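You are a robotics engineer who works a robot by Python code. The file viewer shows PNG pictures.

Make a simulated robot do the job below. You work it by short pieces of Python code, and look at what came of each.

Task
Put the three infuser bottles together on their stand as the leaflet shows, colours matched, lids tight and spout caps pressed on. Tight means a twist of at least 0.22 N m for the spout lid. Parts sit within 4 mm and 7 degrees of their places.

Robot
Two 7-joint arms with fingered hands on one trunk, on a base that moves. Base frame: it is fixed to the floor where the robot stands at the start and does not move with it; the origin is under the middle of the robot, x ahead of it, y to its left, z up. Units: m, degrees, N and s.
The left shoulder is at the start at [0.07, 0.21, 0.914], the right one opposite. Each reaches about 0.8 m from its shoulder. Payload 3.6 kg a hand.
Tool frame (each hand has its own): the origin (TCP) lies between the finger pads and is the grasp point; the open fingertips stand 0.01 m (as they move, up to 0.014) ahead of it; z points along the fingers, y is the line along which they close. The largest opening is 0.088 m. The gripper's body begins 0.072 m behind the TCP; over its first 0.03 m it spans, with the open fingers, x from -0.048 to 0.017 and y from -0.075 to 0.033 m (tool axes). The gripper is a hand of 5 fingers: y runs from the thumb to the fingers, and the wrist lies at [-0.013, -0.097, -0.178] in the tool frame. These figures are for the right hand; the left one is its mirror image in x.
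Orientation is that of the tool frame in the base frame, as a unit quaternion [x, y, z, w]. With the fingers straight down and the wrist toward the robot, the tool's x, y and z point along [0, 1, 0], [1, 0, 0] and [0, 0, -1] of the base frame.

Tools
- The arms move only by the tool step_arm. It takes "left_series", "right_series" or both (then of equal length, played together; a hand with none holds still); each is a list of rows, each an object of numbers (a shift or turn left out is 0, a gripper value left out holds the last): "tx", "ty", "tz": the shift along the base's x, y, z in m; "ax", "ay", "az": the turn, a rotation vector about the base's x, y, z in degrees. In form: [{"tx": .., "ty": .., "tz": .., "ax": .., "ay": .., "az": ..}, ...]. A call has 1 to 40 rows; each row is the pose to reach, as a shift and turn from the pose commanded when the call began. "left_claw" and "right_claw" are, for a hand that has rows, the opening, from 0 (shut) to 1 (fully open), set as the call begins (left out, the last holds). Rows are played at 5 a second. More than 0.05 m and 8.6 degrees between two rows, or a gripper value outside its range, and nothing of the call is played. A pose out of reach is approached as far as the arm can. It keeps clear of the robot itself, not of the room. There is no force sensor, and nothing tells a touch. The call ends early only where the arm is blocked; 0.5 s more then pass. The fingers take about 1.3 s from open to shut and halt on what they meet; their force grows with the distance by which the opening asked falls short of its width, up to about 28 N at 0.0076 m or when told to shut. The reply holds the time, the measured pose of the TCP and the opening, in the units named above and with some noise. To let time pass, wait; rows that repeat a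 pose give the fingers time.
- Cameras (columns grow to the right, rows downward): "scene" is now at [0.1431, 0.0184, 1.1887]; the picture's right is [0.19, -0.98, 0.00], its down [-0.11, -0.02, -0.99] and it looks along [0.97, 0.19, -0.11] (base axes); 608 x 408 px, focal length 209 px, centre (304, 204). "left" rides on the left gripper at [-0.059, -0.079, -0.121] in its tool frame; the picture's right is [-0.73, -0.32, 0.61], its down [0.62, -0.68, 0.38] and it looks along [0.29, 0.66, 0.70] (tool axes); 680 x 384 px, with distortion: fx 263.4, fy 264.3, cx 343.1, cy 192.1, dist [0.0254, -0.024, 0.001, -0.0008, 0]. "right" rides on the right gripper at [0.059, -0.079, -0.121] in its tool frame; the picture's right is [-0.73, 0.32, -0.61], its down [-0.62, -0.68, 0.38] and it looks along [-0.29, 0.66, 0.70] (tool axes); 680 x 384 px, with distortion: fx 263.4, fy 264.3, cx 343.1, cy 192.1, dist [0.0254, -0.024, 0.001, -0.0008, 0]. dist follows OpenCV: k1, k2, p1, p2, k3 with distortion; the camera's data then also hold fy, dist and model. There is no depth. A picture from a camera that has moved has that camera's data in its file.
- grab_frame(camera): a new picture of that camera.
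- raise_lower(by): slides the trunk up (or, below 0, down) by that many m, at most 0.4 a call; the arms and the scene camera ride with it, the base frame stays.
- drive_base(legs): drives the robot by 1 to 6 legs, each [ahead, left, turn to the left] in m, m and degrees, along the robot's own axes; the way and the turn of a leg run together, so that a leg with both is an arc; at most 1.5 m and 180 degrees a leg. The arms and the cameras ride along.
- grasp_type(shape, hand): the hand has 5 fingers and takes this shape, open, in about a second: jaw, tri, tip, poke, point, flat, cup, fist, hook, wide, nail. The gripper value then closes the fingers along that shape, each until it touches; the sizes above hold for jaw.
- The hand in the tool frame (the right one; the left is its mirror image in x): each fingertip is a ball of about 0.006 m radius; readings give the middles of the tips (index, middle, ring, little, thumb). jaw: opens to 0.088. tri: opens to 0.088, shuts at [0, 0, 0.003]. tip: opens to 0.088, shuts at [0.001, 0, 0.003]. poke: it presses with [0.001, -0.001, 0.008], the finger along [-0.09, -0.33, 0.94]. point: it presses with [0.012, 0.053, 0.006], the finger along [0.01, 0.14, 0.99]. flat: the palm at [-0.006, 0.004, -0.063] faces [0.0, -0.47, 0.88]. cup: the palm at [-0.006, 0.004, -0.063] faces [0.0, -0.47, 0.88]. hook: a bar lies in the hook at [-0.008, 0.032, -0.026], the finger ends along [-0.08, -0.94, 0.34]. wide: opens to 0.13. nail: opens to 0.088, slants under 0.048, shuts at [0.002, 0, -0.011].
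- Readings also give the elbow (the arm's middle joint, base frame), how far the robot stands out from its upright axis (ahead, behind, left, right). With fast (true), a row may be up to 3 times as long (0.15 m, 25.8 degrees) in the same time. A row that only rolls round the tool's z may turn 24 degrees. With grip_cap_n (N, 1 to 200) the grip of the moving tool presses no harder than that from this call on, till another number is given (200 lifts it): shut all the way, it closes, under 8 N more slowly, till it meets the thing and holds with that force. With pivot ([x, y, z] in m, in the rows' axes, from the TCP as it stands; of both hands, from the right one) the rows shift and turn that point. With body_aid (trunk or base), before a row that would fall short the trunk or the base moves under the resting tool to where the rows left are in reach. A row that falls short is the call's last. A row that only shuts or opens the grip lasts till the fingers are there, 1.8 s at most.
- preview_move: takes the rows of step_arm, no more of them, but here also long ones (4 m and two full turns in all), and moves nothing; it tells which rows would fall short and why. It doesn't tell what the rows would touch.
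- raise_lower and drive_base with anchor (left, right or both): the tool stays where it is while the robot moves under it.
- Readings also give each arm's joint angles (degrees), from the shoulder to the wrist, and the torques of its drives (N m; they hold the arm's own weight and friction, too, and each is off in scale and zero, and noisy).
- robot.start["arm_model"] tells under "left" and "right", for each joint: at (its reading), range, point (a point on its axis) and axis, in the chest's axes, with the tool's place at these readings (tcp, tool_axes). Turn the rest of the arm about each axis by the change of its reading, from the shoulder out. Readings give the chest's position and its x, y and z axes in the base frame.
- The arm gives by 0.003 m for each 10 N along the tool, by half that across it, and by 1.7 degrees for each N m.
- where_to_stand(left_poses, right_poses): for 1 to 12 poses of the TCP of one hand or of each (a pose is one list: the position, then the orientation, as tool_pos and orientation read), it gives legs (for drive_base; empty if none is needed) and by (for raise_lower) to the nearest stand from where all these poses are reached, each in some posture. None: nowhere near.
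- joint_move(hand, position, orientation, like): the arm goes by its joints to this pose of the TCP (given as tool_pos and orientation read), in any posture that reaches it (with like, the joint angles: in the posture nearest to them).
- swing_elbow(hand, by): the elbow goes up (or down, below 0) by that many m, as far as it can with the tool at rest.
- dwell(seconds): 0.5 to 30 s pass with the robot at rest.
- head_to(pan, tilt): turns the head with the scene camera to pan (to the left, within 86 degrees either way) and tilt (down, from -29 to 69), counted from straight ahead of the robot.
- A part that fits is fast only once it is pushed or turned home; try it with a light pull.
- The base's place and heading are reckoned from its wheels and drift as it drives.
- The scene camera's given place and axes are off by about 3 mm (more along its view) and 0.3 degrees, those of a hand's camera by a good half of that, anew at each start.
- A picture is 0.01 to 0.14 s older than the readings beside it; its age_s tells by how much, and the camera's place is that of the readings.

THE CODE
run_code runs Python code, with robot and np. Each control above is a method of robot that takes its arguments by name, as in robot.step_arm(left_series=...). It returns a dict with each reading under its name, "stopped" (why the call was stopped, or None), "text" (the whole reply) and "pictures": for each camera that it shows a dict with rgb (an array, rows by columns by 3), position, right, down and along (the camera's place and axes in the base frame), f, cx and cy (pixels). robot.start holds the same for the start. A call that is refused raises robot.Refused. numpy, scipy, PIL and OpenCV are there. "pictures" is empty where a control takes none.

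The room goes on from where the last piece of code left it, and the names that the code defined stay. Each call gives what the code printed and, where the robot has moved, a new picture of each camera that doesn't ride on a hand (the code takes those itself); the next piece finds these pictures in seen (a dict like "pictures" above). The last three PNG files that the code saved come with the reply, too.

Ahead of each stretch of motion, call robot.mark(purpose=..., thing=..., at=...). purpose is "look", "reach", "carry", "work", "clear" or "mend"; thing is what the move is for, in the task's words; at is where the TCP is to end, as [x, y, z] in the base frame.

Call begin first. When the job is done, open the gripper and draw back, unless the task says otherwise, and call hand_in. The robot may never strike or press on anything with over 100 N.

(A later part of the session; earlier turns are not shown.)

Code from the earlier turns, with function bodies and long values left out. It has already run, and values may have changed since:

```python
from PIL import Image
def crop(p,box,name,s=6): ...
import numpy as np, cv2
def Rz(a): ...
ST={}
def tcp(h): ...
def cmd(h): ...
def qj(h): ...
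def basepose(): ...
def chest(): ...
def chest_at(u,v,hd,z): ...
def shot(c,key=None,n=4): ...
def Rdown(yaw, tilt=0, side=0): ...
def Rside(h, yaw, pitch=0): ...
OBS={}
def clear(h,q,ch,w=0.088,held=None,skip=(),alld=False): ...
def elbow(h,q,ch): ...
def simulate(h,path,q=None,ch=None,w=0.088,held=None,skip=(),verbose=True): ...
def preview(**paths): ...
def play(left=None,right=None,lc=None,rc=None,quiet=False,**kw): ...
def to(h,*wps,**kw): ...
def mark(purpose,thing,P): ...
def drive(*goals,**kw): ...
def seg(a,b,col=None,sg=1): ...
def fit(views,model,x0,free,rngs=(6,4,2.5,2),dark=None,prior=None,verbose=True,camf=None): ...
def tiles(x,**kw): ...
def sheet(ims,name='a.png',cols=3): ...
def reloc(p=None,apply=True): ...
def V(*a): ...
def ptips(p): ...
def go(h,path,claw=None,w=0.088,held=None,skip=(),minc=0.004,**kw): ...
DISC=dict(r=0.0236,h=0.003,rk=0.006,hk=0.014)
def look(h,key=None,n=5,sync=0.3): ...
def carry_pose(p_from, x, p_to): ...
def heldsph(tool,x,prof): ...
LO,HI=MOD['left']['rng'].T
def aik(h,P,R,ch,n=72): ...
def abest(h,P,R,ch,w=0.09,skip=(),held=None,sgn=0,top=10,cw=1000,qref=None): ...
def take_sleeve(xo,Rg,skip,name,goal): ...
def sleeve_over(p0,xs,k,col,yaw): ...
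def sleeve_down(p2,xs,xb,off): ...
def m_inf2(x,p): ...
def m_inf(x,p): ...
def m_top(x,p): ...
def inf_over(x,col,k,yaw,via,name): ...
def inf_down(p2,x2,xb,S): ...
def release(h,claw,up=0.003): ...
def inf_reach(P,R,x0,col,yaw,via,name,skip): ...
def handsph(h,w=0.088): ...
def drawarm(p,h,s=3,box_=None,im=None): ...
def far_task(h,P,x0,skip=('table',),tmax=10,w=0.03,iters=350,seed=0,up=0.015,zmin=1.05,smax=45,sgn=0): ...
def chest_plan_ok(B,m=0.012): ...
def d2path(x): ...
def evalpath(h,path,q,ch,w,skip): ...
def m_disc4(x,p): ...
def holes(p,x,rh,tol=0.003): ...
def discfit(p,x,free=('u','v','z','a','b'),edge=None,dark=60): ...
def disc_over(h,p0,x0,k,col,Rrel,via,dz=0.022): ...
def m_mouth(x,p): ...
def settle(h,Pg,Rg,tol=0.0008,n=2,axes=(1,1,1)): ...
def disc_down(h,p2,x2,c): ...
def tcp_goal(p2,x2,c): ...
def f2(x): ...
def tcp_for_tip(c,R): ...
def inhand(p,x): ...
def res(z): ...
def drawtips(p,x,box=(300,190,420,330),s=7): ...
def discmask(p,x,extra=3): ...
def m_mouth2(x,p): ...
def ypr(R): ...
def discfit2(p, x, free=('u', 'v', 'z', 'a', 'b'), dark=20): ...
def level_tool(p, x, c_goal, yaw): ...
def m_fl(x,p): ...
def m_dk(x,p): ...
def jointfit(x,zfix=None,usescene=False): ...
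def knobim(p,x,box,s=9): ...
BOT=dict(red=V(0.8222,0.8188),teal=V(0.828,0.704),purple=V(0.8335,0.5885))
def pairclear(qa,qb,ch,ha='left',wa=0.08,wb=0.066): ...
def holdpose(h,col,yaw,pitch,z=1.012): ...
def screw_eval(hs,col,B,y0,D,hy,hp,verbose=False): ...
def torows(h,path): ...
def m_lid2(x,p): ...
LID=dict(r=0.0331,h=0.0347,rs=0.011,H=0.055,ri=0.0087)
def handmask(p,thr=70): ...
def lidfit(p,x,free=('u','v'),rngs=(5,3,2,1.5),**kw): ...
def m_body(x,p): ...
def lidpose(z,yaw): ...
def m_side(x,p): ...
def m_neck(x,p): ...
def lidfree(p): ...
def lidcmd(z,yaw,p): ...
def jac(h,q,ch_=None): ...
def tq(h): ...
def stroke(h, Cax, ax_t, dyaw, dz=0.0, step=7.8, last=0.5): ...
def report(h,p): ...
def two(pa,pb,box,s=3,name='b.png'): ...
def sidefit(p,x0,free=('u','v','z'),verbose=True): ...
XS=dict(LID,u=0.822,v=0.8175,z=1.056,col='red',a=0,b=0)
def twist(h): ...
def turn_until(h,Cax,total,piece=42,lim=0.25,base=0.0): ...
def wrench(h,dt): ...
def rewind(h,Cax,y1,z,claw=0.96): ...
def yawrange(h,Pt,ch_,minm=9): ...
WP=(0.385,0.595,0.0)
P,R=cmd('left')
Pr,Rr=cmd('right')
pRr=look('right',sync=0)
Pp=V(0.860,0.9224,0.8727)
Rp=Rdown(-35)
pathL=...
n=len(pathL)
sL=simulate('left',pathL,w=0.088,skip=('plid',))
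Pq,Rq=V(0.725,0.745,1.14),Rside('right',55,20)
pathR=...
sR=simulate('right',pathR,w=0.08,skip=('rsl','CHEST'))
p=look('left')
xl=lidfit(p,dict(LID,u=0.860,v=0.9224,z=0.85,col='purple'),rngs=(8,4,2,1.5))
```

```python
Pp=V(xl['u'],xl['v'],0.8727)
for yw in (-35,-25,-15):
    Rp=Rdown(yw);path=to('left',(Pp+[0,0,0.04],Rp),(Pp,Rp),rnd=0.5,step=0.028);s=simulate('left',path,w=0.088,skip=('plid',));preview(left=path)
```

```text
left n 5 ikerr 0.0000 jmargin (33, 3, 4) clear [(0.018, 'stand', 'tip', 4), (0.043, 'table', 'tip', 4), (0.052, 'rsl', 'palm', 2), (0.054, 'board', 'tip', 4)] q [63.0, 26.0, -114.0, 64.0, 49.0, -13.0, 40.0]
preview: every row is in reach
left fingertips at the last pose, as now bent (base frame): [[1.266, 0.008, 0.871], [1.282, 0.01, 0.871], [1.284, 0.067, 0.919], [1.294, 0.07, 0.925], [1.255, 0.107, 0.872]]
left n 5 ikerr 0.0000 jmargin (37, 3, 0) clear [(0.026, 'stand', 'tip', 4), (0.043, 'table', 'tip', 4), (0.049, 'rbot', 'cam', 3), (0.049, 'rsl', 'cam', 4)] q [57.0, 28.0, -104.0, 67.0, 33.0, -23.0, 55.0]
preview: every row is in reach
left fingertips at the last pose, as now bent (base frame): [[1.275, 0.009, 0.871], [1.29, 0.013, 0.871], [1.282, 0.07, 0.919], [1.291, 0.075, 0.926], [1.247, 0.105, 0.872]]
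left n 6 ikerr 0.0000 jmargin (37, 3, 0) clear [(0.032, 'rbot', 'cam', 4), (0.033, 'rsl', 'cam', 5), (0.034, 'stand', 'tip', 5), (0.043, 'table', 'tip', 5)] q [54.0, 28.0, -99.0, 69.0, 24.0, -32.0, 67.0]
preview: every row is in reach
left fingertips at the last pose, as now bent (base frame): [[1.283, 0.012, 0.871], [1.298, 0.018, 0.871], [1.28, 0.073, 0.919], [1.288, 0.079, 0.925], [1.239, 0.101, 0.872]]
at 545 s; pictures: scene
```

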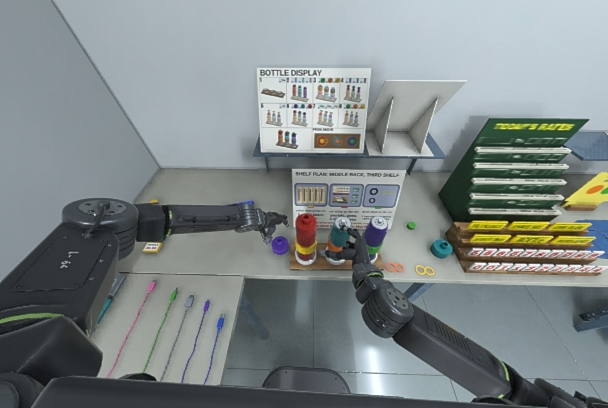

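```python
Rp=Rdown(-25);go('left',to('left',(Pp+[0,0,0.04],Rp),(Pp+[0.0007,0,0.0005],Rp),rnd=0.5,step=0.028),w=0.088,skip=('plid',))
p0=look('left',sync=0);x0=lidfit(p0,xl);ih=inhand(p0,x0);print(ih)
assert abs(ih[0][0])<3 and abs(ih[0][1]-0.8)<4
P,R=cmd('left');play(left=[(P,R)],lc=0,grip_cap_n=14)
OBS.pop('plid');mark('carry','purple spout lid',V(*BOT['purple'],1.078))
hb=heldsph(p0['tool'],x0,[(0.017,0.038)])
path=to('left',(P+[0,0.003,0.03],R),(V(0.845,0.935,1.05),Rdown(-38)),(V(0.82,0.92,1.135),Rdown(-42)),(V(0.785,0.885,1.155),Rdown(-42)),rnd=0.8,step=0.04)
s=simulate('left',path,w=0.066,held=hb);print(pairclear(s['q'],qj('right'),chest(),'left',0.066,0.08))
cl=min(clear('left',s['q'],chest_at(*(np.array(basepose())*(1-t)+np.array(WP)*t),1.39),0.066,hb) for t in np.linspace(0,1,9));print(cl)
go('left',path,w=0.066,held=hb,minc=0.0)
p1=look('left');x1=lidfit(p1,carry_pose(p0['tool'],x0,p1['tool']),('u','v','z','a','b'),rngs=(8,5,3,2,1.5));print(inhand(p1,x1),ST['left_fingertips'])
sheet(tiles(x1,size=450))
```

```text
left n 5 ikerr 0.0000 jmargin (37, 3, 0) clear [(0.027, 'stand', 'tip', 4), (0.044, 'table', 'tip', 4), (0.049, 'rbot', 'cam', 2), (0.049, 'rsl', 'cam', 4)] q [57.0, 28.0, -104.0, 67.0, 33.0, -23.0, 55.0]
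left at [0.8572 0.9203 0.8742] err mm [-1.9 -2.4  1. ] deg [-0.2  0.1 -0.1] w 0.0812 q [58.0, 28.0, -104.0, 67.0, 33.0, -23.0, 56.0]
{'u': 0.8588, 'v': 0.9232} sd [0.0, 0.0001] n [224] med px 0.23
(array([ 1.7, -0.3, 22.4]), array([-0.001, -0.   , -1.   ]))
left at [0.8573 0.9205 0.8744] err mm [-1.9 -2.2  1.2] deg [-0.3  0.  -0.1] w 0.0698 q [58.0, 28.0, -104.0, 68.0, 32.0, -23.0, 56.0]
left n 10 ikerr 0.0000 jmargin (33, 3, 5) clear [(0.014, 'stand', 'held', 0), (0.029, 'table', 'held', 0), (0.037, 'sockred', 'held', 0), (0.038, 'rbot', 'held', 6)] q [98.0, 47.0, -111.0, 118.0, 63.0, -43.0, 42.0]
(np.float64(0.128), 'fing', 'tip')
(0.007, 'rspout', 'held')
left n 10 ikerr 0.0000 jmargin (33, 3, 5) clear [(0.014, 'stand', 'held', 0), (0.029, 'table', 'held', 0), (0.037, 'sockred', 'held', 0), (0.038, 'rbot', 'held', 6)] q [98.0, 47.0, -111.0, 118.0, 63.0, -43.0, 42.0]
left at [0.7836 0.8846 1.1567] err mm [-1.4 -0.4  1.7] deg [ 0.  -0.3  0.3] w 0.0672 q [96.0, 47.0, -109.0, 118.0, 62.0, -44.0, 42.0]
{'u': 0.7847, 'v': 0.8883, 'z': 1.1328, 'a': -1.2508, 'b': 0.1924} sd [0.0001, 0.0001, 0.0003, 0.191, 0.1259] n [191] med px 0.13
(array([ 2.2, -1.8, 23.8]), array([ 0.023, -0.007, -1.   ])) [[-0.0071, 0.037, 0.0066], [0.0083, 0.0344, 0.0025], [0.021, -0.0045, -0.054], [0.0312, -0.0046, -0.059], [-0.0016, -0.0374, 0.0023]]
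at 553 s; pictures: scene, a.png
```

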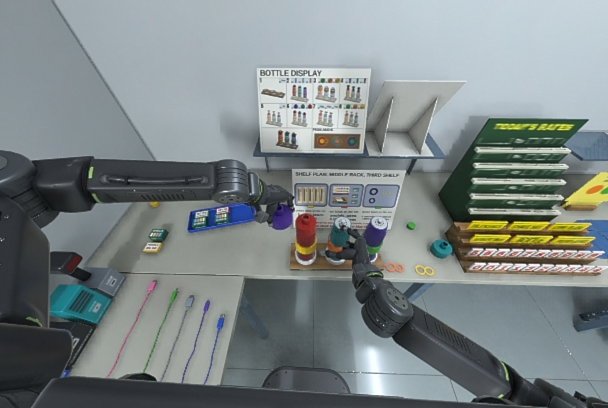

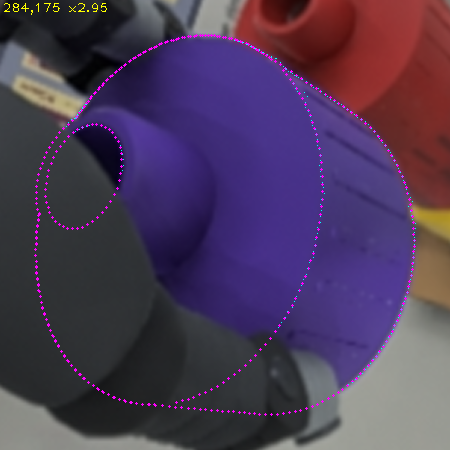

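```python
pH,xH=p1,x1
drive(WP);reloc();reloc();print(basepose(),tcp('left')[0],tcp('right')[0])
pL=look('left');pR=look('right');ch=chest()
xa=discfit2(pL,dict(DISC,u=BOT['purple'][0],v=BOT['purple'][1],z=1.0752,a=0,b=0),free=('u','v'))
Image.fromarray(pR['rgb']).resize((1360,768),Image.BICUBIC).save('a.png');Image.fromarray(pL['rgb']).resize((1360,768),Image.BICUBIC).save('b.png')
```

```text
base [ 0.38   0.597 -0.257]
drift [-0.0003  0.0026 -0.02  ] n 184 med 0.04
drift [-0.      0.     -0.0023] n 184 med 0.04
[ 0.37992966  0.60008326 -0.27930942] [0.86585792 0.68583907 1.156     ] [0.80691568 0.54536163 1.1401    ]
{'u': 0.8353, 'v': 0.5868} holes 11 edges 131 med 0.35
at 556 s; pictures: scene, a.png, b.png
```

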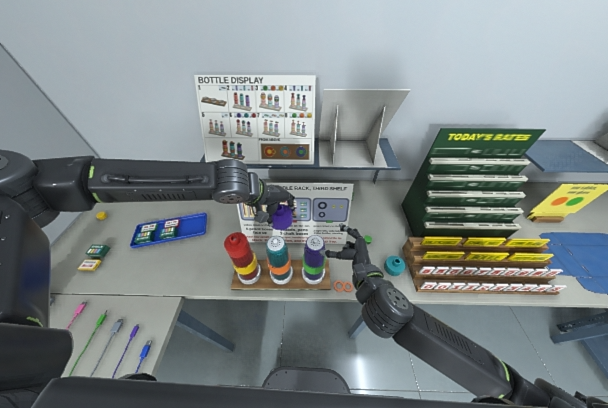

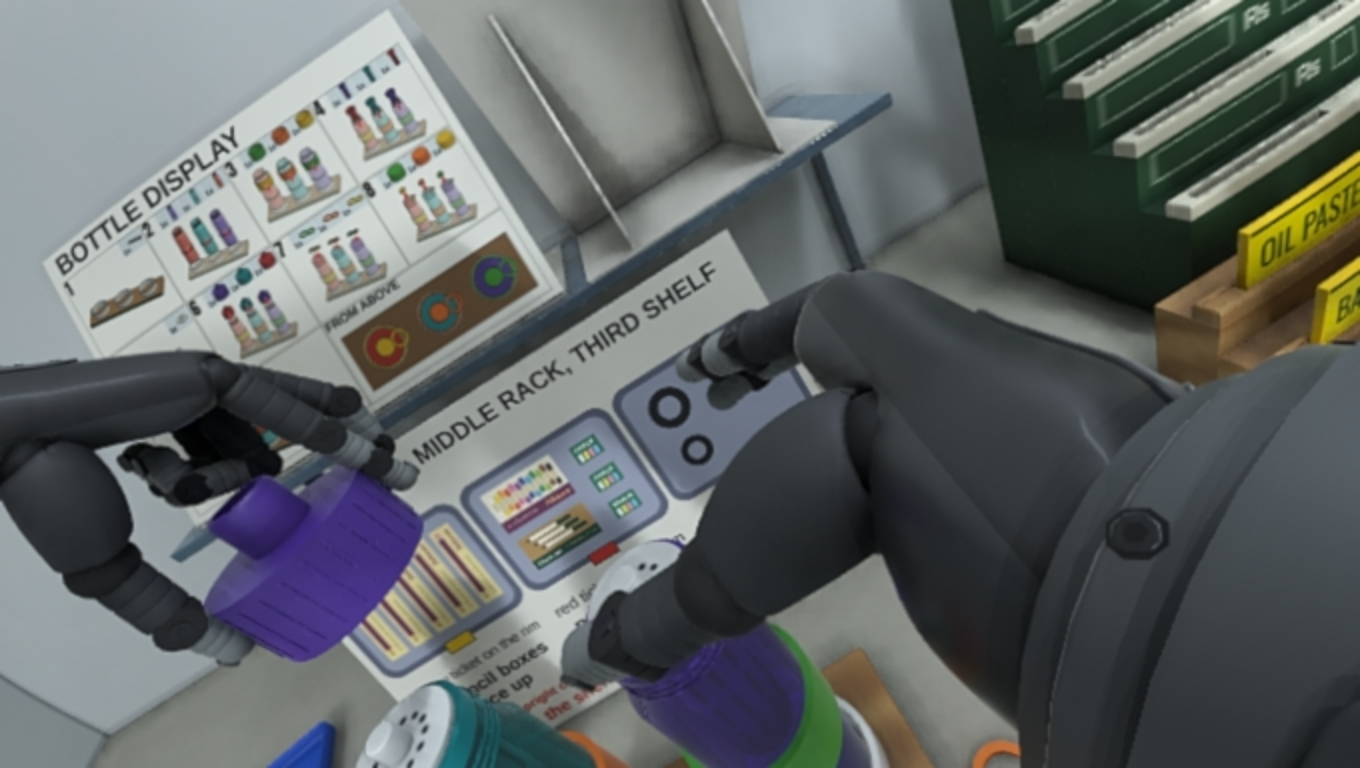

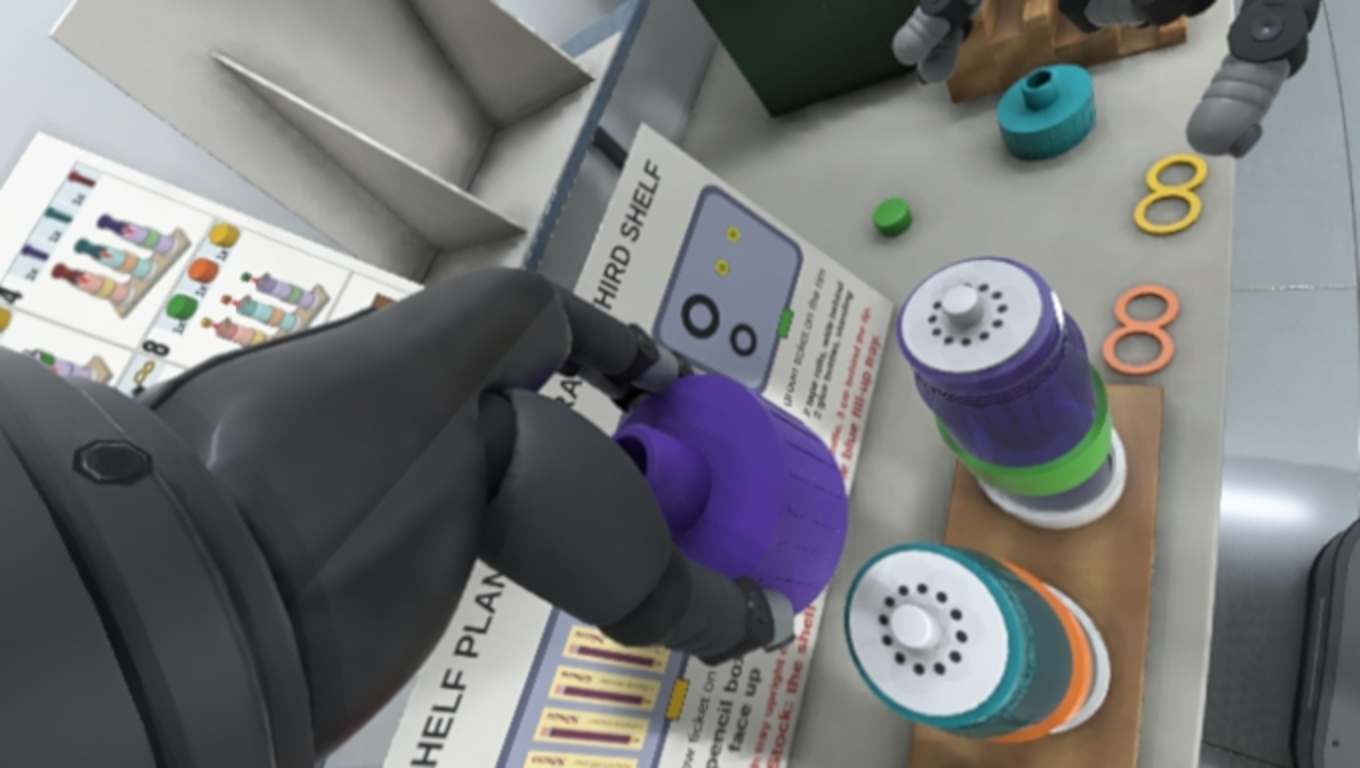

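```python
xa2=discfit2(pL,xa);pS=shot('scene',n=6);xs_=discfit2(pS,xa,free=('u','v'))
xb=fit([dict(pR,mask=handmask(pR,60))],m_body,dict(u=0.834,v=0.588,rsl=0.038,rb=0.0335,rn=0.027,zs=1.035,col='purple',scol='green'),['u','v'],rngs=(4,3,2))
BOT['purple']=V(0.834,0.5882)
Ph,Rh=holdpose('right','purple',58,18,1.005);Ph=Ph-Rz(58)[:,0]*0.004-Rh[:,1]*0.0005
pathR=to('right',(Ph-Rh[:,2]*0.05+[0,0,0.045],Rh),(Ph-Rh[:,2]*0.02+[0,0,0.008],Rh),(Ph,Rh),rnd=0.7,step=0.025)
sR=simulate('right',pathR,w=0.08,skip=('psl',));preview(right=pathR)
C=BOT['purple'].copy()
for y0,y1 in ((25,-150),(35,-155),(45,-160)):
    pth=to('left',lidpose(1.10,y0-35),lidpose(1.08,y0-10),lidpose(1.055,y0),lidpose(1.055,-60),lidpose(1.053,y1),step=0.03,ang=12)
    s=simulate('left',pth,w=0.066,skip=('pbot',));print(min(pairclear(a,sR['q'],ch,'left',0.08,0.06) for a in s['qs']));preview(left=pth)
```

```text
{'u': 0.834, 'v': 0.589, 'z': 1.0794, 'a': 3.0606, 'b': 1.4696} holes 11 edges 132 med 0.10
{'u': 0.8343, 'v': 0.589} holes 5 edges 33 med 0.16
{'u': 0.8366, 'v': 0.5876} sd [0.0001, 0.0001] n [173] med px 0.24
right n 8 ikerr 0.0000 jmargin (17, 5, 0) clear [(0.005, 'pbot', 'curl', 7), (0.038, 'CHEST', 'fore', 7), (0.062, 'tsl', 'tip', 7), (0.063, 'tbot', 'tip', 7)] q [-1.0, 27.0, -49.0, 104.0, 123.0, 31.0, -22.0]
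preview: every row is in reach
right fingertips at the last pose, as now bent (base frame): [[1.024, -0.215, 1.012], [1.019, -0.216, 0.997], [0.957, -0.178, 1.0], [0.948, -0.178, 0.992], [0.997, -0.123, 1.005]]
left n 23 ikerr 0.0000 jmargin (0, 3, 16) clear [(0.036, 'tbot', 'thumb', 16), (0.069, 'CHEST', 'upper', 7), (0.087, 'HEAD', 'upper', 7), (0.087, 'psl', 'tip', 21)] q [99.0, 4.0, -135.0, 73.0, -21.0, 62.0, 61.0]
(np.float64(0.03), 'tip', 'palm')
preview: every row is in reach
left fingertips at the last pose, as now bent (base frame): [[0.978, -0.151, 1.07], [0.978, -0.166, 1.072], [1.011, -0.187, 1.132], [1.01, -0.197, 1.136], [1.049, -0.176, 1.074]]
left n 24 ikerr 0.0000 jmargin (0, 3, 16) clear [(0.036, 'tbot', 'thumb', 17), (0.061, 'CHEST', 'upper', 7), (0.072, 'HEAD', 'upper', 7), (0.087, 'psl', 'tip', 22)] q [98.0, 3.0, -134.0, 70.0, -23.0, 66.0, 58.0]
(np.float64(0.03), 'tip', 'palm')
preview: every row is in reach
left fingertips at the last pose, as now bent (base frame): [[0.98, -0.148, 1.07], [0.979, -0.162, 1.072], [1.009, -0.186, 1.132], [1.008, -0.196, 1.136], [1.048, -0.179, 1.074]]
left n 26 ikerr 0.0000 jmargin (0, 3, 18) clear [(0.036, 'tbot', 'thumb', 19), (0.054, 'CHEST', 'upper', 7), (0.061, 'HEAD', 'upper', 8), (0.087, 'psl', 'tip', 24)] q [98.0, 2.0, -134.0, 68.0, -24.0, 69.0, 55.0]
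(np.float64(0.03), 'tip', 'palm')
preview: every row is in reach
left fingertips at the last pose, as now bent (base frame): [[0.982, -0.145, 1.07], [0.98, -0.159, 1.072], [1.008, -0.186, 1.132], [1.006, -0.196, 1.136], [1.047, -0.182, 1.074]]
at 556 s; pictures: scene
```

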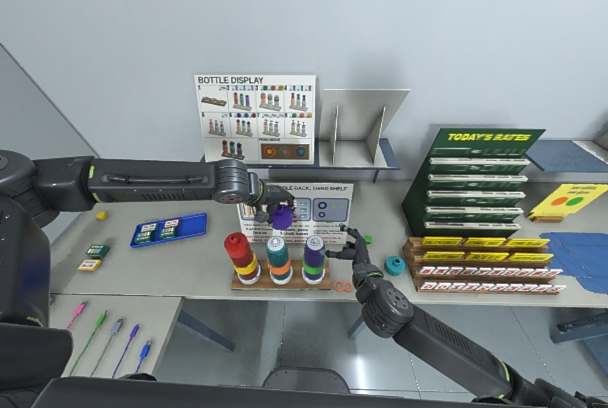

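```python
for y0,y1 in ((8,-144),(2,-150)):
    pth=to('left',lidpose(1.10,y0-25),lidpose(1.08,y0-10),lidpose(1.055,y0),lidpose(1.055,-60),lidpose(1.053,y1),step=0.03,ang=8)
    s=simulate('left',pth,w=0.066,skip=('pbot',));print([q.round().tolist() for q in s['qs'][3::4]])
BOT['purple']=V(0.8345,0.5882)
Ph,Rh=holdpose('right','purple',58,18,1.005);Ph=Ph-Rz(58)[:,0]*0.004-Rh[:,1]*0.0005
pathR=to('right',(Ph-Rh[:,2]*0.05+[0,0,0.045],Rh),(Ph-Rh[:,2]*0.02+[0,0,0.008],Rh),(Ph,Rh),rnd=0.7,step=0.025)
mark('reach','purple bottle, to hold it',Ph)
pathL=to('left',(V(0.842,0.652,1.135),Rdown(-25)),n=len(pathR))
sL=simulate('left',pathL,w=0.066,held=hb);print([float(pairclear(a,b,ch,'left',0.066,0.08)[0]) for a,b in zip(sL['qs'],sR['qs'])])
play(right=pathR,left=pathL)
pR=look('right',sync=0);pL=look('left');xa=discfit2(pL,xa,free=('u','v'));xa2=discfit2(pL,xa)
T=ptips(pR);print(T.round(4),np.linalg.norm(T[:,:2]-BOT['purple'],axis=1).round(4),pR['tool'][0]-Ph)
Image.fromarray(pL['rgb']).resize((1360,768),Image.BICUBIC).save('b.png')
```

```text
left n 27 ikerr 0.0000 jmargin (0, 3, 18) clear [(0.036, 'tbot', 'thumb', 19), (0.081, 'CHEST', 'upper', 18), (0.087, 'psl', 'tip', 24), (0.098, 'tsl', 'tip', 19)] q [99.0, 7.0, -134.0, 75.0, -21.0, 58.0, 66.0]
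[[89.0, 24.0, -106.0, 118.0, 43.0, -72.0, 88.0], [96.0, 10.0, -122.0, 111.0, 47.0, -74.0, 118.0], [101.0, 17.0, -129.0, 115.0, 38.0, -49.0, 97.0], [107.0, 17.0, -137.0, 110.0, 40.0, -19.0, 71.0], [111.0, 9.0, -147.0, 99.0, 9.0, 14.0, 82.0], [104.0, 9.0, -139.0, 84.0, -13.0, 42.0, 75.0]]
left n 27 ikerr 0.0000 jmargin (0, 3, 17) clear [(0.036, 'tbot', 'thumb', 18), (0.079, 'CHEST', 'upper', 26), (0.087, 'psl', 'tip', 24), (0.098, 'tsl', 'tip', 18)] q [98.0, 5.0, -133.0, 73.0, -23.0, 63.0, 63.0]
[[88.0, 26.0, -106.0, 118.0, 43.0, -68.0, 82.0], [91.0, 15.0, -117.0, 113.0, 42.0, -74.0, 110.0], [97.0, 21.0, -124.0, 114.0, 38.0, -48.0, 85.0], [107.0, 17.0, -137.0, 108.0, 50.0, -14.0, 56.0], [110.0, 9.0, -146.0, 96.0, 4.0, 20.0, 82.0], [102.0, 9.0, -137.0, 81.0, -16.0, 47.0, 73.0]]
left n 8 ikerr 0.0000 jmargin (19, 6, 7) clear [(0.006, 'tbot', 'held', 7), (0.013, 'pbot', 'held', 7), (0.088, 'rbot', 'held', 0), (0.099, 'rspout', 'held', 0)] q [90.0, 40.0, -106.0, 124.0, 44.0, -62.0, 74.0]
[0.128, 0.128, 0.131, 0.132, 0.131, 0.13, 0.129, 0.128]
left at [0.8429 0.6513 1.1334] err mm [ 0.9 -0.7 -1.6] deg [-0.  0.  0.] w 0.0666 q [89.0, 40.0, -106.0, 124.0, 44.0, -62.0, 74.0]
right at [0.8314 0.5809 1.0053] err mm [ 1.  -1.8 -0.6] deg [ 0.1  0.2 -0. ] w 0.0792 q [-0.0, 27.0, -50.0, 104.0, 123.0, 32.0, -21.0]
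{'u': 0.8343, 'v': 0.5895} holes 12 edges 143 med 0.37
{'u': 0.8326, 'v': 0.5903, 'z': 1.0787, 'a': 1.4318, 'b': 2.5608} holes 12 edges 143 med 0.11
[[0.8743 0.561  1.0127]
 [0.8715 0.5572 0.9979]
 [0.8008 0.5405 1.0005]
 [0.7948 0.5351 0.9932]
 [0.7913 0.6083 1.0055]] [0.0482 0.0483 0.0584 0.0663 0.0476] [ 0.00109695 -0.00111301  0.00025659]
at 558 s; pictures: scene, b.png
```

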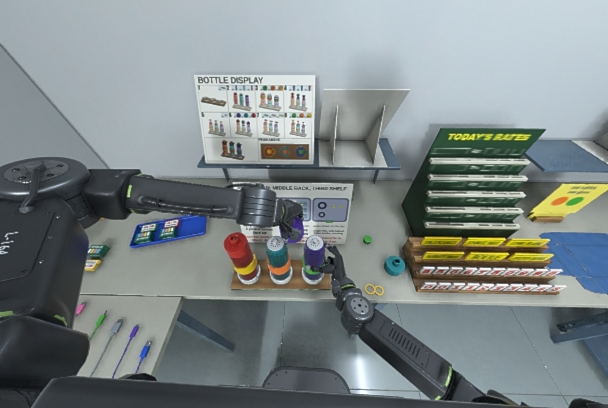

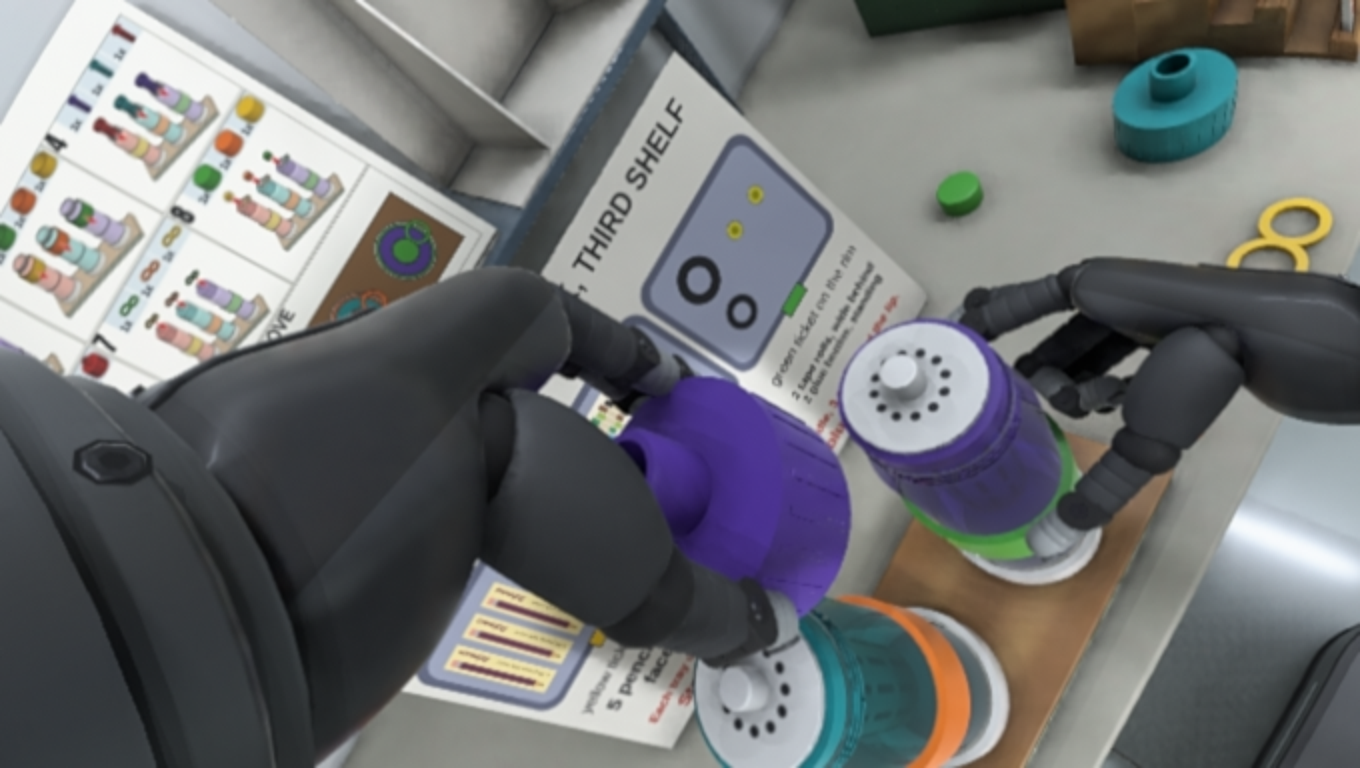

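```python
P,R=cmd('right');play(right=[(P,R)],rc=0,grip_cap_n=16)
pL=look('left',sync=0);xa=discfit2(pL,xa,free=('u','v'));xa2=discfit2(pL,xa)
x2=lidfit(pL,carry_pose(pH['tool'],xH,pL['tool']),('u','v','z','a','b'));print(inhand(pL,x2));pH,xH=pL,x2
print('elbow now',elbow('left',qj('left'),ch).round(3))
for yw in (10,0,-35,-70,-105,-145):
    Q=aik('left',V(*BOT['purple'],1.075),Rdown(yw),ch,n=144);Q=Q[(Q[:,5]<0)&(Q[:,0]>30)&(Q[:,0]<125)]
    print(yw,[(Q[i].round().astype(int)[[0,2,4,5]].tolist(),round(float(elbow('left',Q[i],ch)[2]),2)) for i in [np.abs(Q[:,0]-t).argmin() for t in (60,75,90,105)]])
```

```text
right at [0.8313 0.5807 1.0057] err mm [ 0.9 -2.  -0.2] deg [ 0.1  0.2 -0. ] w 0.0607 q [-0.0, 27.0, -50.0, 105.0, 124.0, 32.0, -22.0]
{'u': 0.8384, 'v': 0.588} holes 11 edges 139 med 0.56
{'u': 0.836, 'v': 0.5891, 'z': 1.0799, 'a': 2.1338, 'b': 3.8817} holes 11 edges 141 med 0.13
{'u': 0.841, 'v': 0.6555, 'z': 1.1114, 'a': -1.1357, 'b': 0.6443} sd [0.0001, 0.0001, 0.0003, 0.1973, 0.1324] n [191] med px 0.15
(array([ 2.4, -2.5, 23.8]), array([ 0.024,  0.001, -1.   ]))
elbow now [0.708 0.983 1.383]
10 [([91, -118, 46, -81], 1.39), ([91, -118, 46, -81], 1.39), ([91, -118, 46, -81], 1.39), ([104, -132, 54, -68], 1.45)]
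0 [([85, -112, 39, -80], 1.36), ([85, -112, 39, -80], 1.36), ([90, -118, 41, -76], 1.38), ([106, -133, 48, -62], 1.46)]
-35 [([61, -85, 34, -67], 1.26), ([75, -101, 37, -59], 1.32), ([91, -118, 37, -50], 1.38), ([105, -134, 34, -40], 1.45)]
-70 [([59, -78, 63, -55], 1.26), ([75, -98, 68, -42], 1.32), ([91, -117, 71, -28], 1.38), ([104, -135, 67, -13], 1.45)]
-105 [([61, -75, 91, -66], 1.26), ([74, -94, 104, -53], 1.31), ([89, -115, 124, -40], 1.38), ([104, -138, 163, -28], 1.45)]
-145 [([74, -91, 114, -81], 1.31), ([75, -93, 116, -79], 1.31), ([91, -119, 141, -67], 1.38), ([100, -137, 162, -61], 1.42)]
at 559 s; pictures: scene
```

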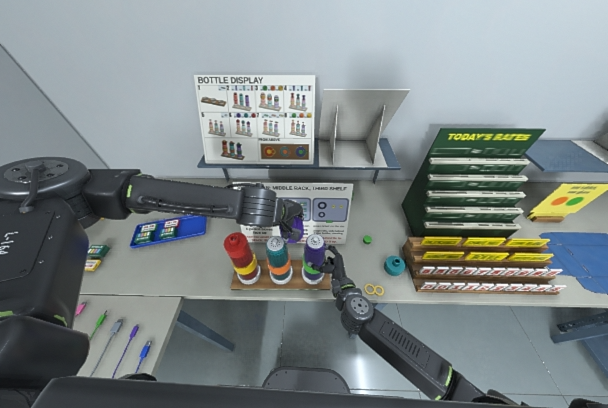

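```python
P,R=cmd('right');play(right=[(P+V(-0.0027,0.001,0),R)],quiet=True)
pL=look('left',sync=0);xa=discfit2(pL,xa,free=('u','v'));xa2=discfit2(pL,xa);print(tq('right'))
C=V(xa['u']-0.0003,xa['v']+0.0002);print(C)
assert np.linalg.norm(C-BOT['purple'])<0.003
mark('carry','purple spout lid',lidpose(1.056,0)[0])
play(left=to('left',lidpose(1.101,-12),lidpose(1.081,-4),rnd=0.4,step=0.022,ang=6))
pL=look('left',sync=0);pR=look('right',sync=0)
x3=lidfit(pL,carry_pose(pH['tool'],xH,pL['tool']),('u','v','z','a','b'));print(inhand(pL,x3))
xR=sidefit(pR,x3);sheet(tiles(x3,size=500)+tiles(xR,size=500));crop(pR,(100,0,420,260),'b.png',3)
```

```text
{'u': 0.8331, 'v': 0.5896} holes 12 edges 144 med 0.35
{'u': 0.8311, 'v': 0.5906, 'z': 1.0794, 'a': 1.4973, 'b': 2.4456} holes 12 edges 146 med 0.16
[ 4.52  0.42  2.17  5.43 -0.55 -0.22  0.11]
[0.83277384 0.58975751]
left at [0.8359 0.5844 1.1036] err mm [ 0.9 -2.2 -1.2] deg [-0.   0.2 -0.4] w 0.0661 q [94.0, 16.0, -115.0, 115.0, 44.0, -76.0, 108.0]
{'u': 0.8339, 'v': 0.5859, 'z': 1.0803, 'a': -3.3441, 'b': 0.0562} sd [0.0003, 0.0001, 0.0005, 0.2157, 0.2006] n [179] med px 0.30
(array([ 0.8, -2.2, 24.1]), array([ 0.082, -0.003, -0.997]))
{'u': 0.8341, 'v': 0.5876, 'z': 1.0806} sd [0.0001, 0.0, 0.0] n [271] med px 0.21
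at 562 s; pictures: scene, a.png, b.png
```

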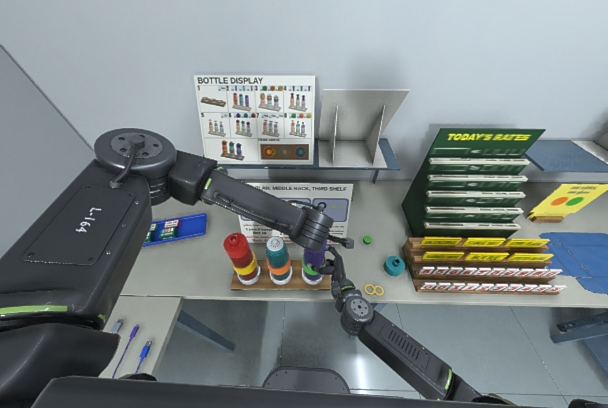

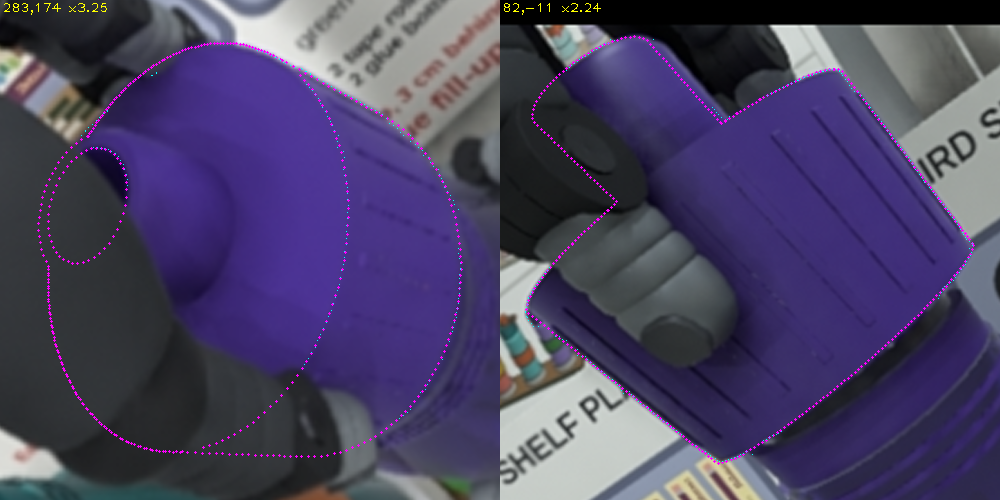

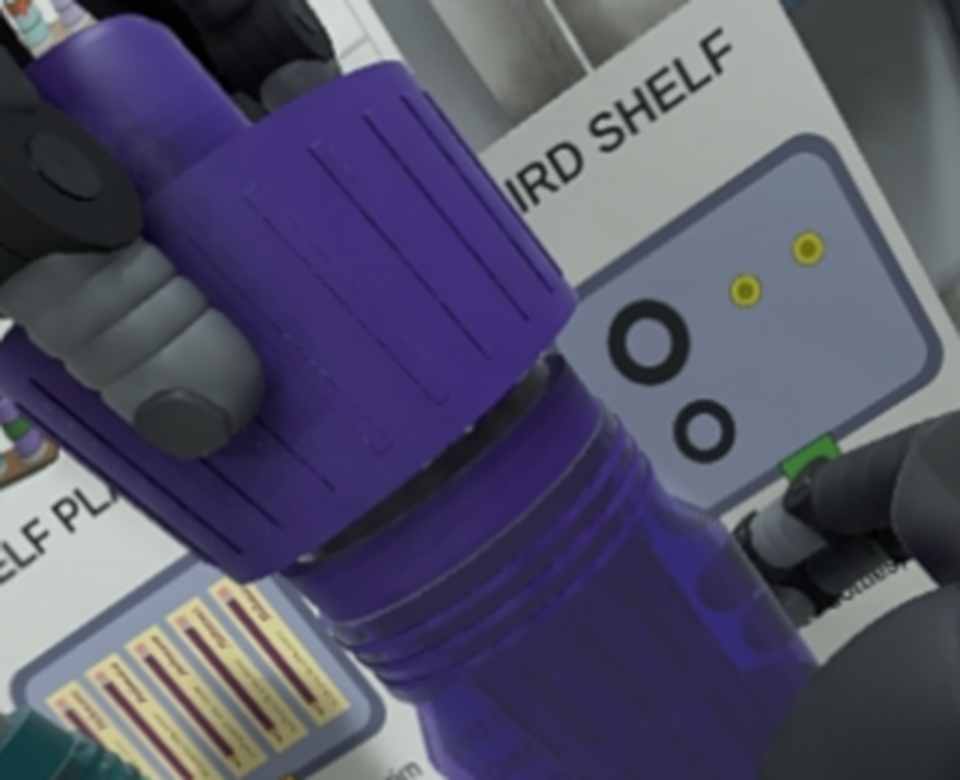

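```python
def m_both(x,p): return m_lid2(x,p) if p['cam']==x['hs'] else m_side(x,p)
def bothfit(pS_,pH_,x,free=('u','v','z','a','b')):
    return fit([dict(pS_,mask=handmask(pS_)),dict(pH_,mask=handmask(pH_))],m_both,dict({k:v for k,v in x.items() if k[0]!='_'},hs=pS_['cam']),list(free),rngs=(4,3,2,1.5))
xRa=sidefit(pR,x3,('u','v','z','a','b'));xB=bothfit(pL,pR,x3)
def m_neck2(x,p): return [seg(*e,None,s) for e,s in sil((x['u'],x['v']),x['rf'],1.066,1.0735,p)]
def sil(c,r,z0,z1,p):
    d=V(c[0],c[1])-p['position'][:2];L=np.linalg.norm(d);a=np.arctan2(d[1],d[0]);out=[]
    for s in (1,-1):
        b=a+s*(np.pi/2+np.arcsin(r/L));q=V(c[0]+r*np.cos(b),c[1]+r*np.sin(b));out.append(((V(*q,z0),V(*q,z1)),1))
    return out
xN=fit([pR],m_neck2,dict(u=0.8335,v=0.5895,rf=0.027),['u','v'],rngs=(4,3,2),prior={'u':0.002,'v':0.002})
d=V(xB['u'],xB['v'])-pR['position'][:2];d/=np.linalg.norm(d);lat=V(-d[1],d[0]);print('view dir',d.round(2),'neck-lid lateral mm',round(1000*lat@(V(xN['u'],xN['v'])-V(xB['u'],xB['v'])),1))
sheet(tiles(xB,size=500)+tiles(xN,size=500))
```

```text
{'u': 0.834, 'v': 0.5875, 'z': 1.0805, 'a': -3.256, 'b': 0.2913} sd [0.0001, 0.0, 0.0, 0.068, 0.135] n [274] med px 0.13
{'u': 0.833, 'v': 0.5869, 'z': 1.0803, 'a': -3.0701, 'b': 0.6644} sd [0.0001, 0.0, 0.0, 0.0649, 0.1275] n [173, 285] med px 0.66
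{'u': 0.8348, 'v': 0.5891} sd [0.0003, 0.0001] n [25] med px 0.12
view dir [0.94 0.35] neck-lid lateral mm 1.5
at 562 s; pictures: a.png
```

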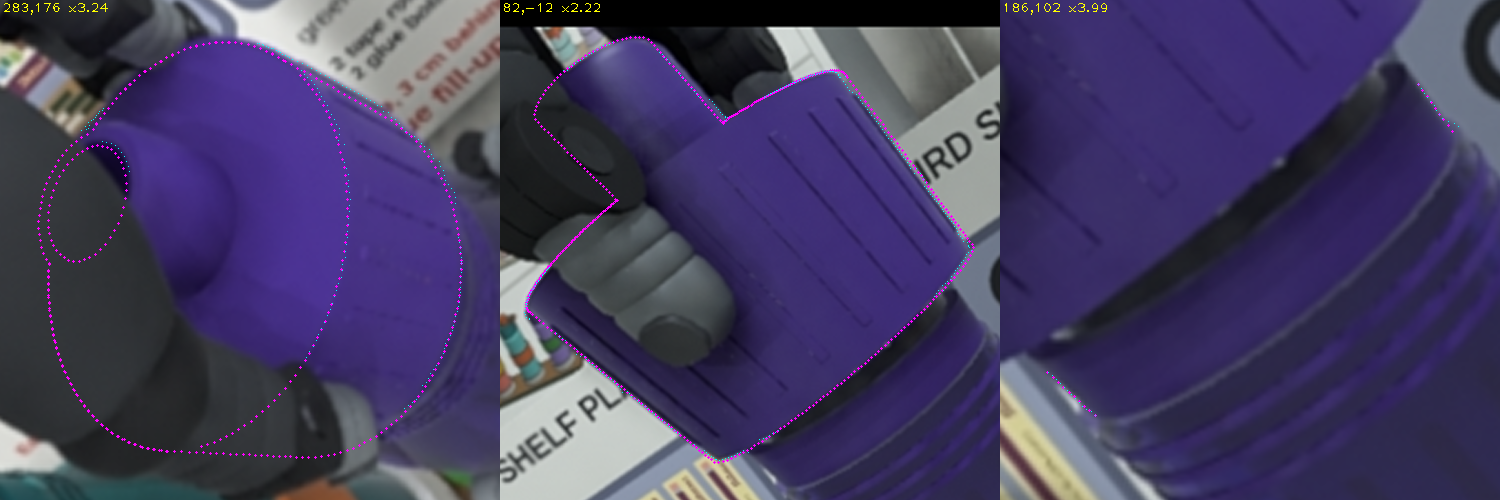

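```python
x3.update(u=0.8339,v=0.5866,z=1.0805,a=-3.2,b=0.2)
pH,xH=pL,x3;C=V(0.8335,0.5893)
P,R=cmd('left');off=(P-pL['tool'][0])*[0.7,0.7,0.7]
path=[(a+off,b) for a,b in (lidpose(1.0795,-3),lidpose(1.074,-2),lidpose(1.067,0),lidpose(1.061,1),lidpose(1.058,2))]
play(left=path)
pL=look('left',sync=0);pR=look('right',sync=0);print(lidfree(pL),tq('left'),tq('right'))
xRa=sidefit(pR,carry_pose(pH['tool'],xH,pL['tool']),('u','v','z','a','b'));crop(pR,(100,0,420,260),'b.png',3)
```

```text
left at [0.8361 0.5855 1.0819] err mm [ 0.9 -2.  -0.1] deg [ 0.   0.2 -0.2] w 0.0661 q [97.0, 9.0, -122.0, 111.0, 49.0, -76.0, 116.0]
[0.8333 0.5895 1.0588] [ 9.25  0.76  4.72 -0.26 -0.42 -0.54 -0.01] [ 3.4   0.15  1.32  5.68 -0.57 -0.3   0.11]
{'u': 0.8346, 'v': 0.5899, 'z': 1.0587, 'a': 0.4702, 'b': -0.6729} sd [0.0002, 0.0001, 0.0001, 0.2998, 0.3055] n [209] med px 0.54
at 563 s; pictures: scene, b.png
```

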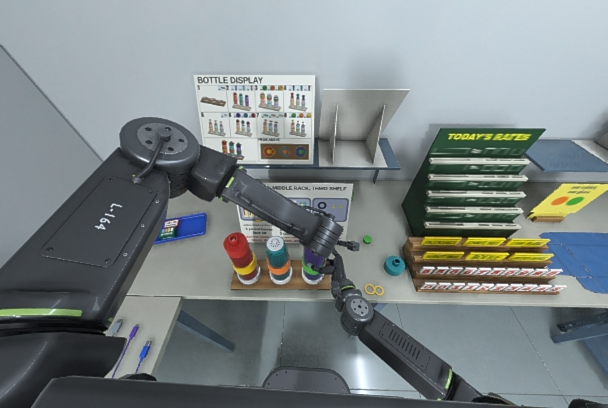

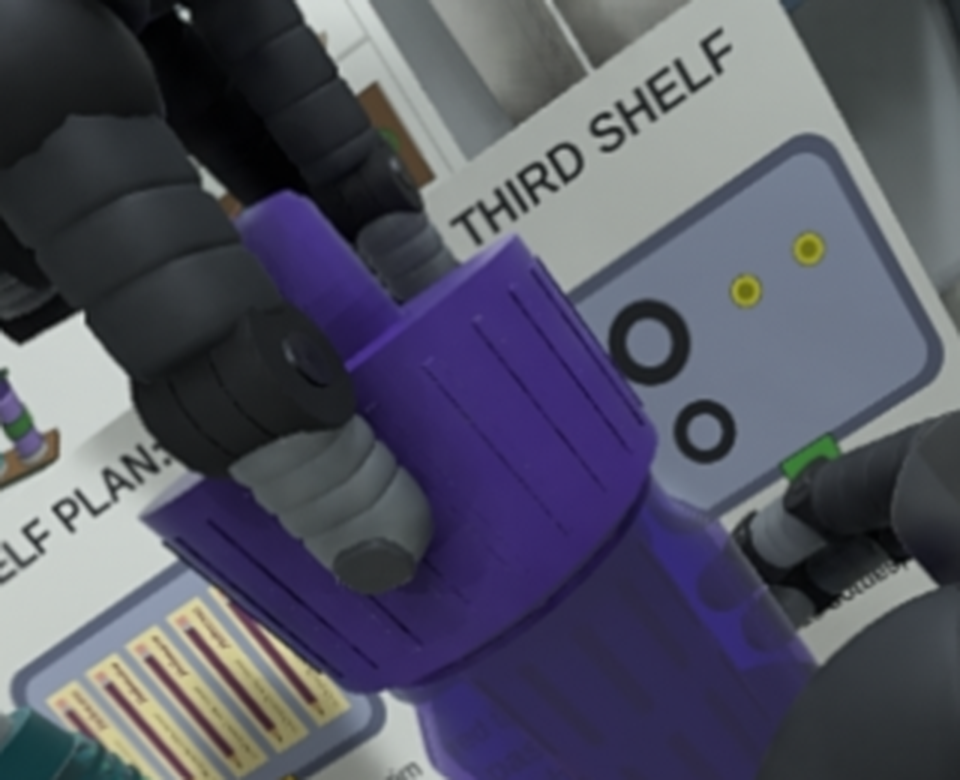

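```python
def stroke(h,Cax,ax_t,dyaw,dz=0.0,step=7.8,last=0.5):
    P0,R0=cmd(h);n=int(np.ceil(abs(dyaw)/step+0.9));v=np.ones(n);v[0]=0.6;v[-1]=last;t=np.cumsum(v)/v.sum();out=[]
    ax=np.r_[ax_t,0][:3]
    nom=lambda R:V(Cax[0],Cax[1],0)-(R@ax)*[1,1,0]
    off=(P0-nom(R0))*[1,1,0]
    for s in t:
        R=Rz(dyaw*s)@R0;out.append((nom(R)+off*max(0,1-abs(dyaw)*s/60)+V(0,0,P0[2]+dz*s),R))
    return out
t0=tq('left');e0=pL['tool'][0][2]-cmd('left')[0][2]
P,R=cmd('left');play(left=[(P-[0,0,0.003],R),(P-[0,0,0.0055],R)],quiet=True);pL0=look('left',sync=0);pR0=look('right',sync=0)
print(lidfree(pL0),'lag mm %.1f'%((pL0['tool'][0][2]-cmd('left')[0][2]-e0)*1000),(tq('left')-t0).round(2))
axt=inhand(pH,xH)[0]/1000;mark('work','purple spout lid',cmd('left')[0])
assert lidfree(pL0)[2]<1.0575
play(left=stroke('left',C,axt,-65,-0.0006));pL=look('left',sync=0);report('left',pL)
s=simulate('left',stroke('left',C,axt,-83,-0.0008),w=0.066,skip=('pbot',));print([q.round().tolist() for q in s['qs'][1::3]],elbow('left',qj('left'),ch))
```

```text
[0.8329 0.59   1.0551] lag mm 1.8 [-1.32 -0.51 -2.06 -0.81  0.2   0.22  0.  ]
left at [0.8304 0.5841 1.0786] err mm [-1.1 -1.7  2.7] deg [ 0.2 -0.2  0.2] w 0.0641 q [104.0, 19.0, -133.0, 112.0, 40.0, -25.0, 64.0]
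yaw [-62.8  -0.2   4.8] lag deg [ 0.22 -0.1   0.26] mm [-0.4 -1.4  2.3] z 1.0782 w 0.0641 tq [ 8.3  -0.97  3.04 -0.39 -0.03  0.38 -0.1 ] [ 3.97 -0.28  1.3   6.65 -0.57 -0.85  0.1 ]
left n 12 ikerr 0.0000 jmargin (0, 3, 3) clear [(0.035, 'tbot', 'thumb', 3), (0.083, 'CHEST', 'upper', 3), (0.086, 'psl', 'tip', 7), (0.096, 'tsl', 'tip', 2)] q [99.0, 8.0, -135.0, 76.0, -20.0, 57.0, 61.0]
[[108.0, 15.0, -140.0, 107.0, 45.0, -9.0, 53.0], [110.0, 10.0, -147.0, 99.0, 11.0, 14.0, 74.0], [106.0, 10.0, -142.0, 89.0, -6.0, 34.0, 71.0], [100.0, 8.0, -136.0, 78.0, -18.0, 54.0, 63.0]] [0.74667893 0.89056155 1.44520856]
at 567 s; pictures: scene
```

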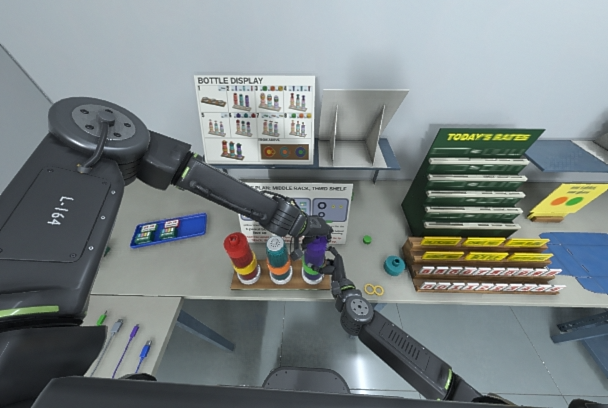

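```python
path=stroke('left',C,axt,-85,-0.0003,step=6);r=preview(left=path)
assert 'every row' in r['text']
play(left=path);pL=look('left',sync=0);pR=look('right',sync=0);report('left',pL);print(elbow('left',qj('left'),ch))
two(pR0,pR,(130,50,390,310));two(pL0,pL,(290,170,440,320),4,'a.png')
```

```text
preview: every row is in reach
left fingertips at the last pose, as now bent (base frame): [[0.979, -0.151, 1.07], [0.979, -0.166, 1.072], [1.012, -0.182, 1.132], [1.012, -0.192, 1.137], [1.049, -0.172, 1.072]]
left at [0.8314 0.5891 1.0765] err mm [ 1.6 -1.9  0.9] deg [-0.2 -0.   0.3] w 0.0639 q [93.0, 12.0, -123.0, 76.0, -35.0, 61.0, 69.0]
yaw [-147.8   -0.     4.6] lag deg [-0.04 -0.03  0.21] mm [ 0.4 -0.4  0.5] z 1.0761 w 0.0639 tq [ 8.87 -1.13  3.65 -0.54  0.26 -0.25 -0.15] [ 4.74  0.23  1.86  5.72 -0.59 -0.67  0.18]
[0.75933986 0.84960063 1.39612353]
at 570 s; pictures: scene, b.png, a.png
```

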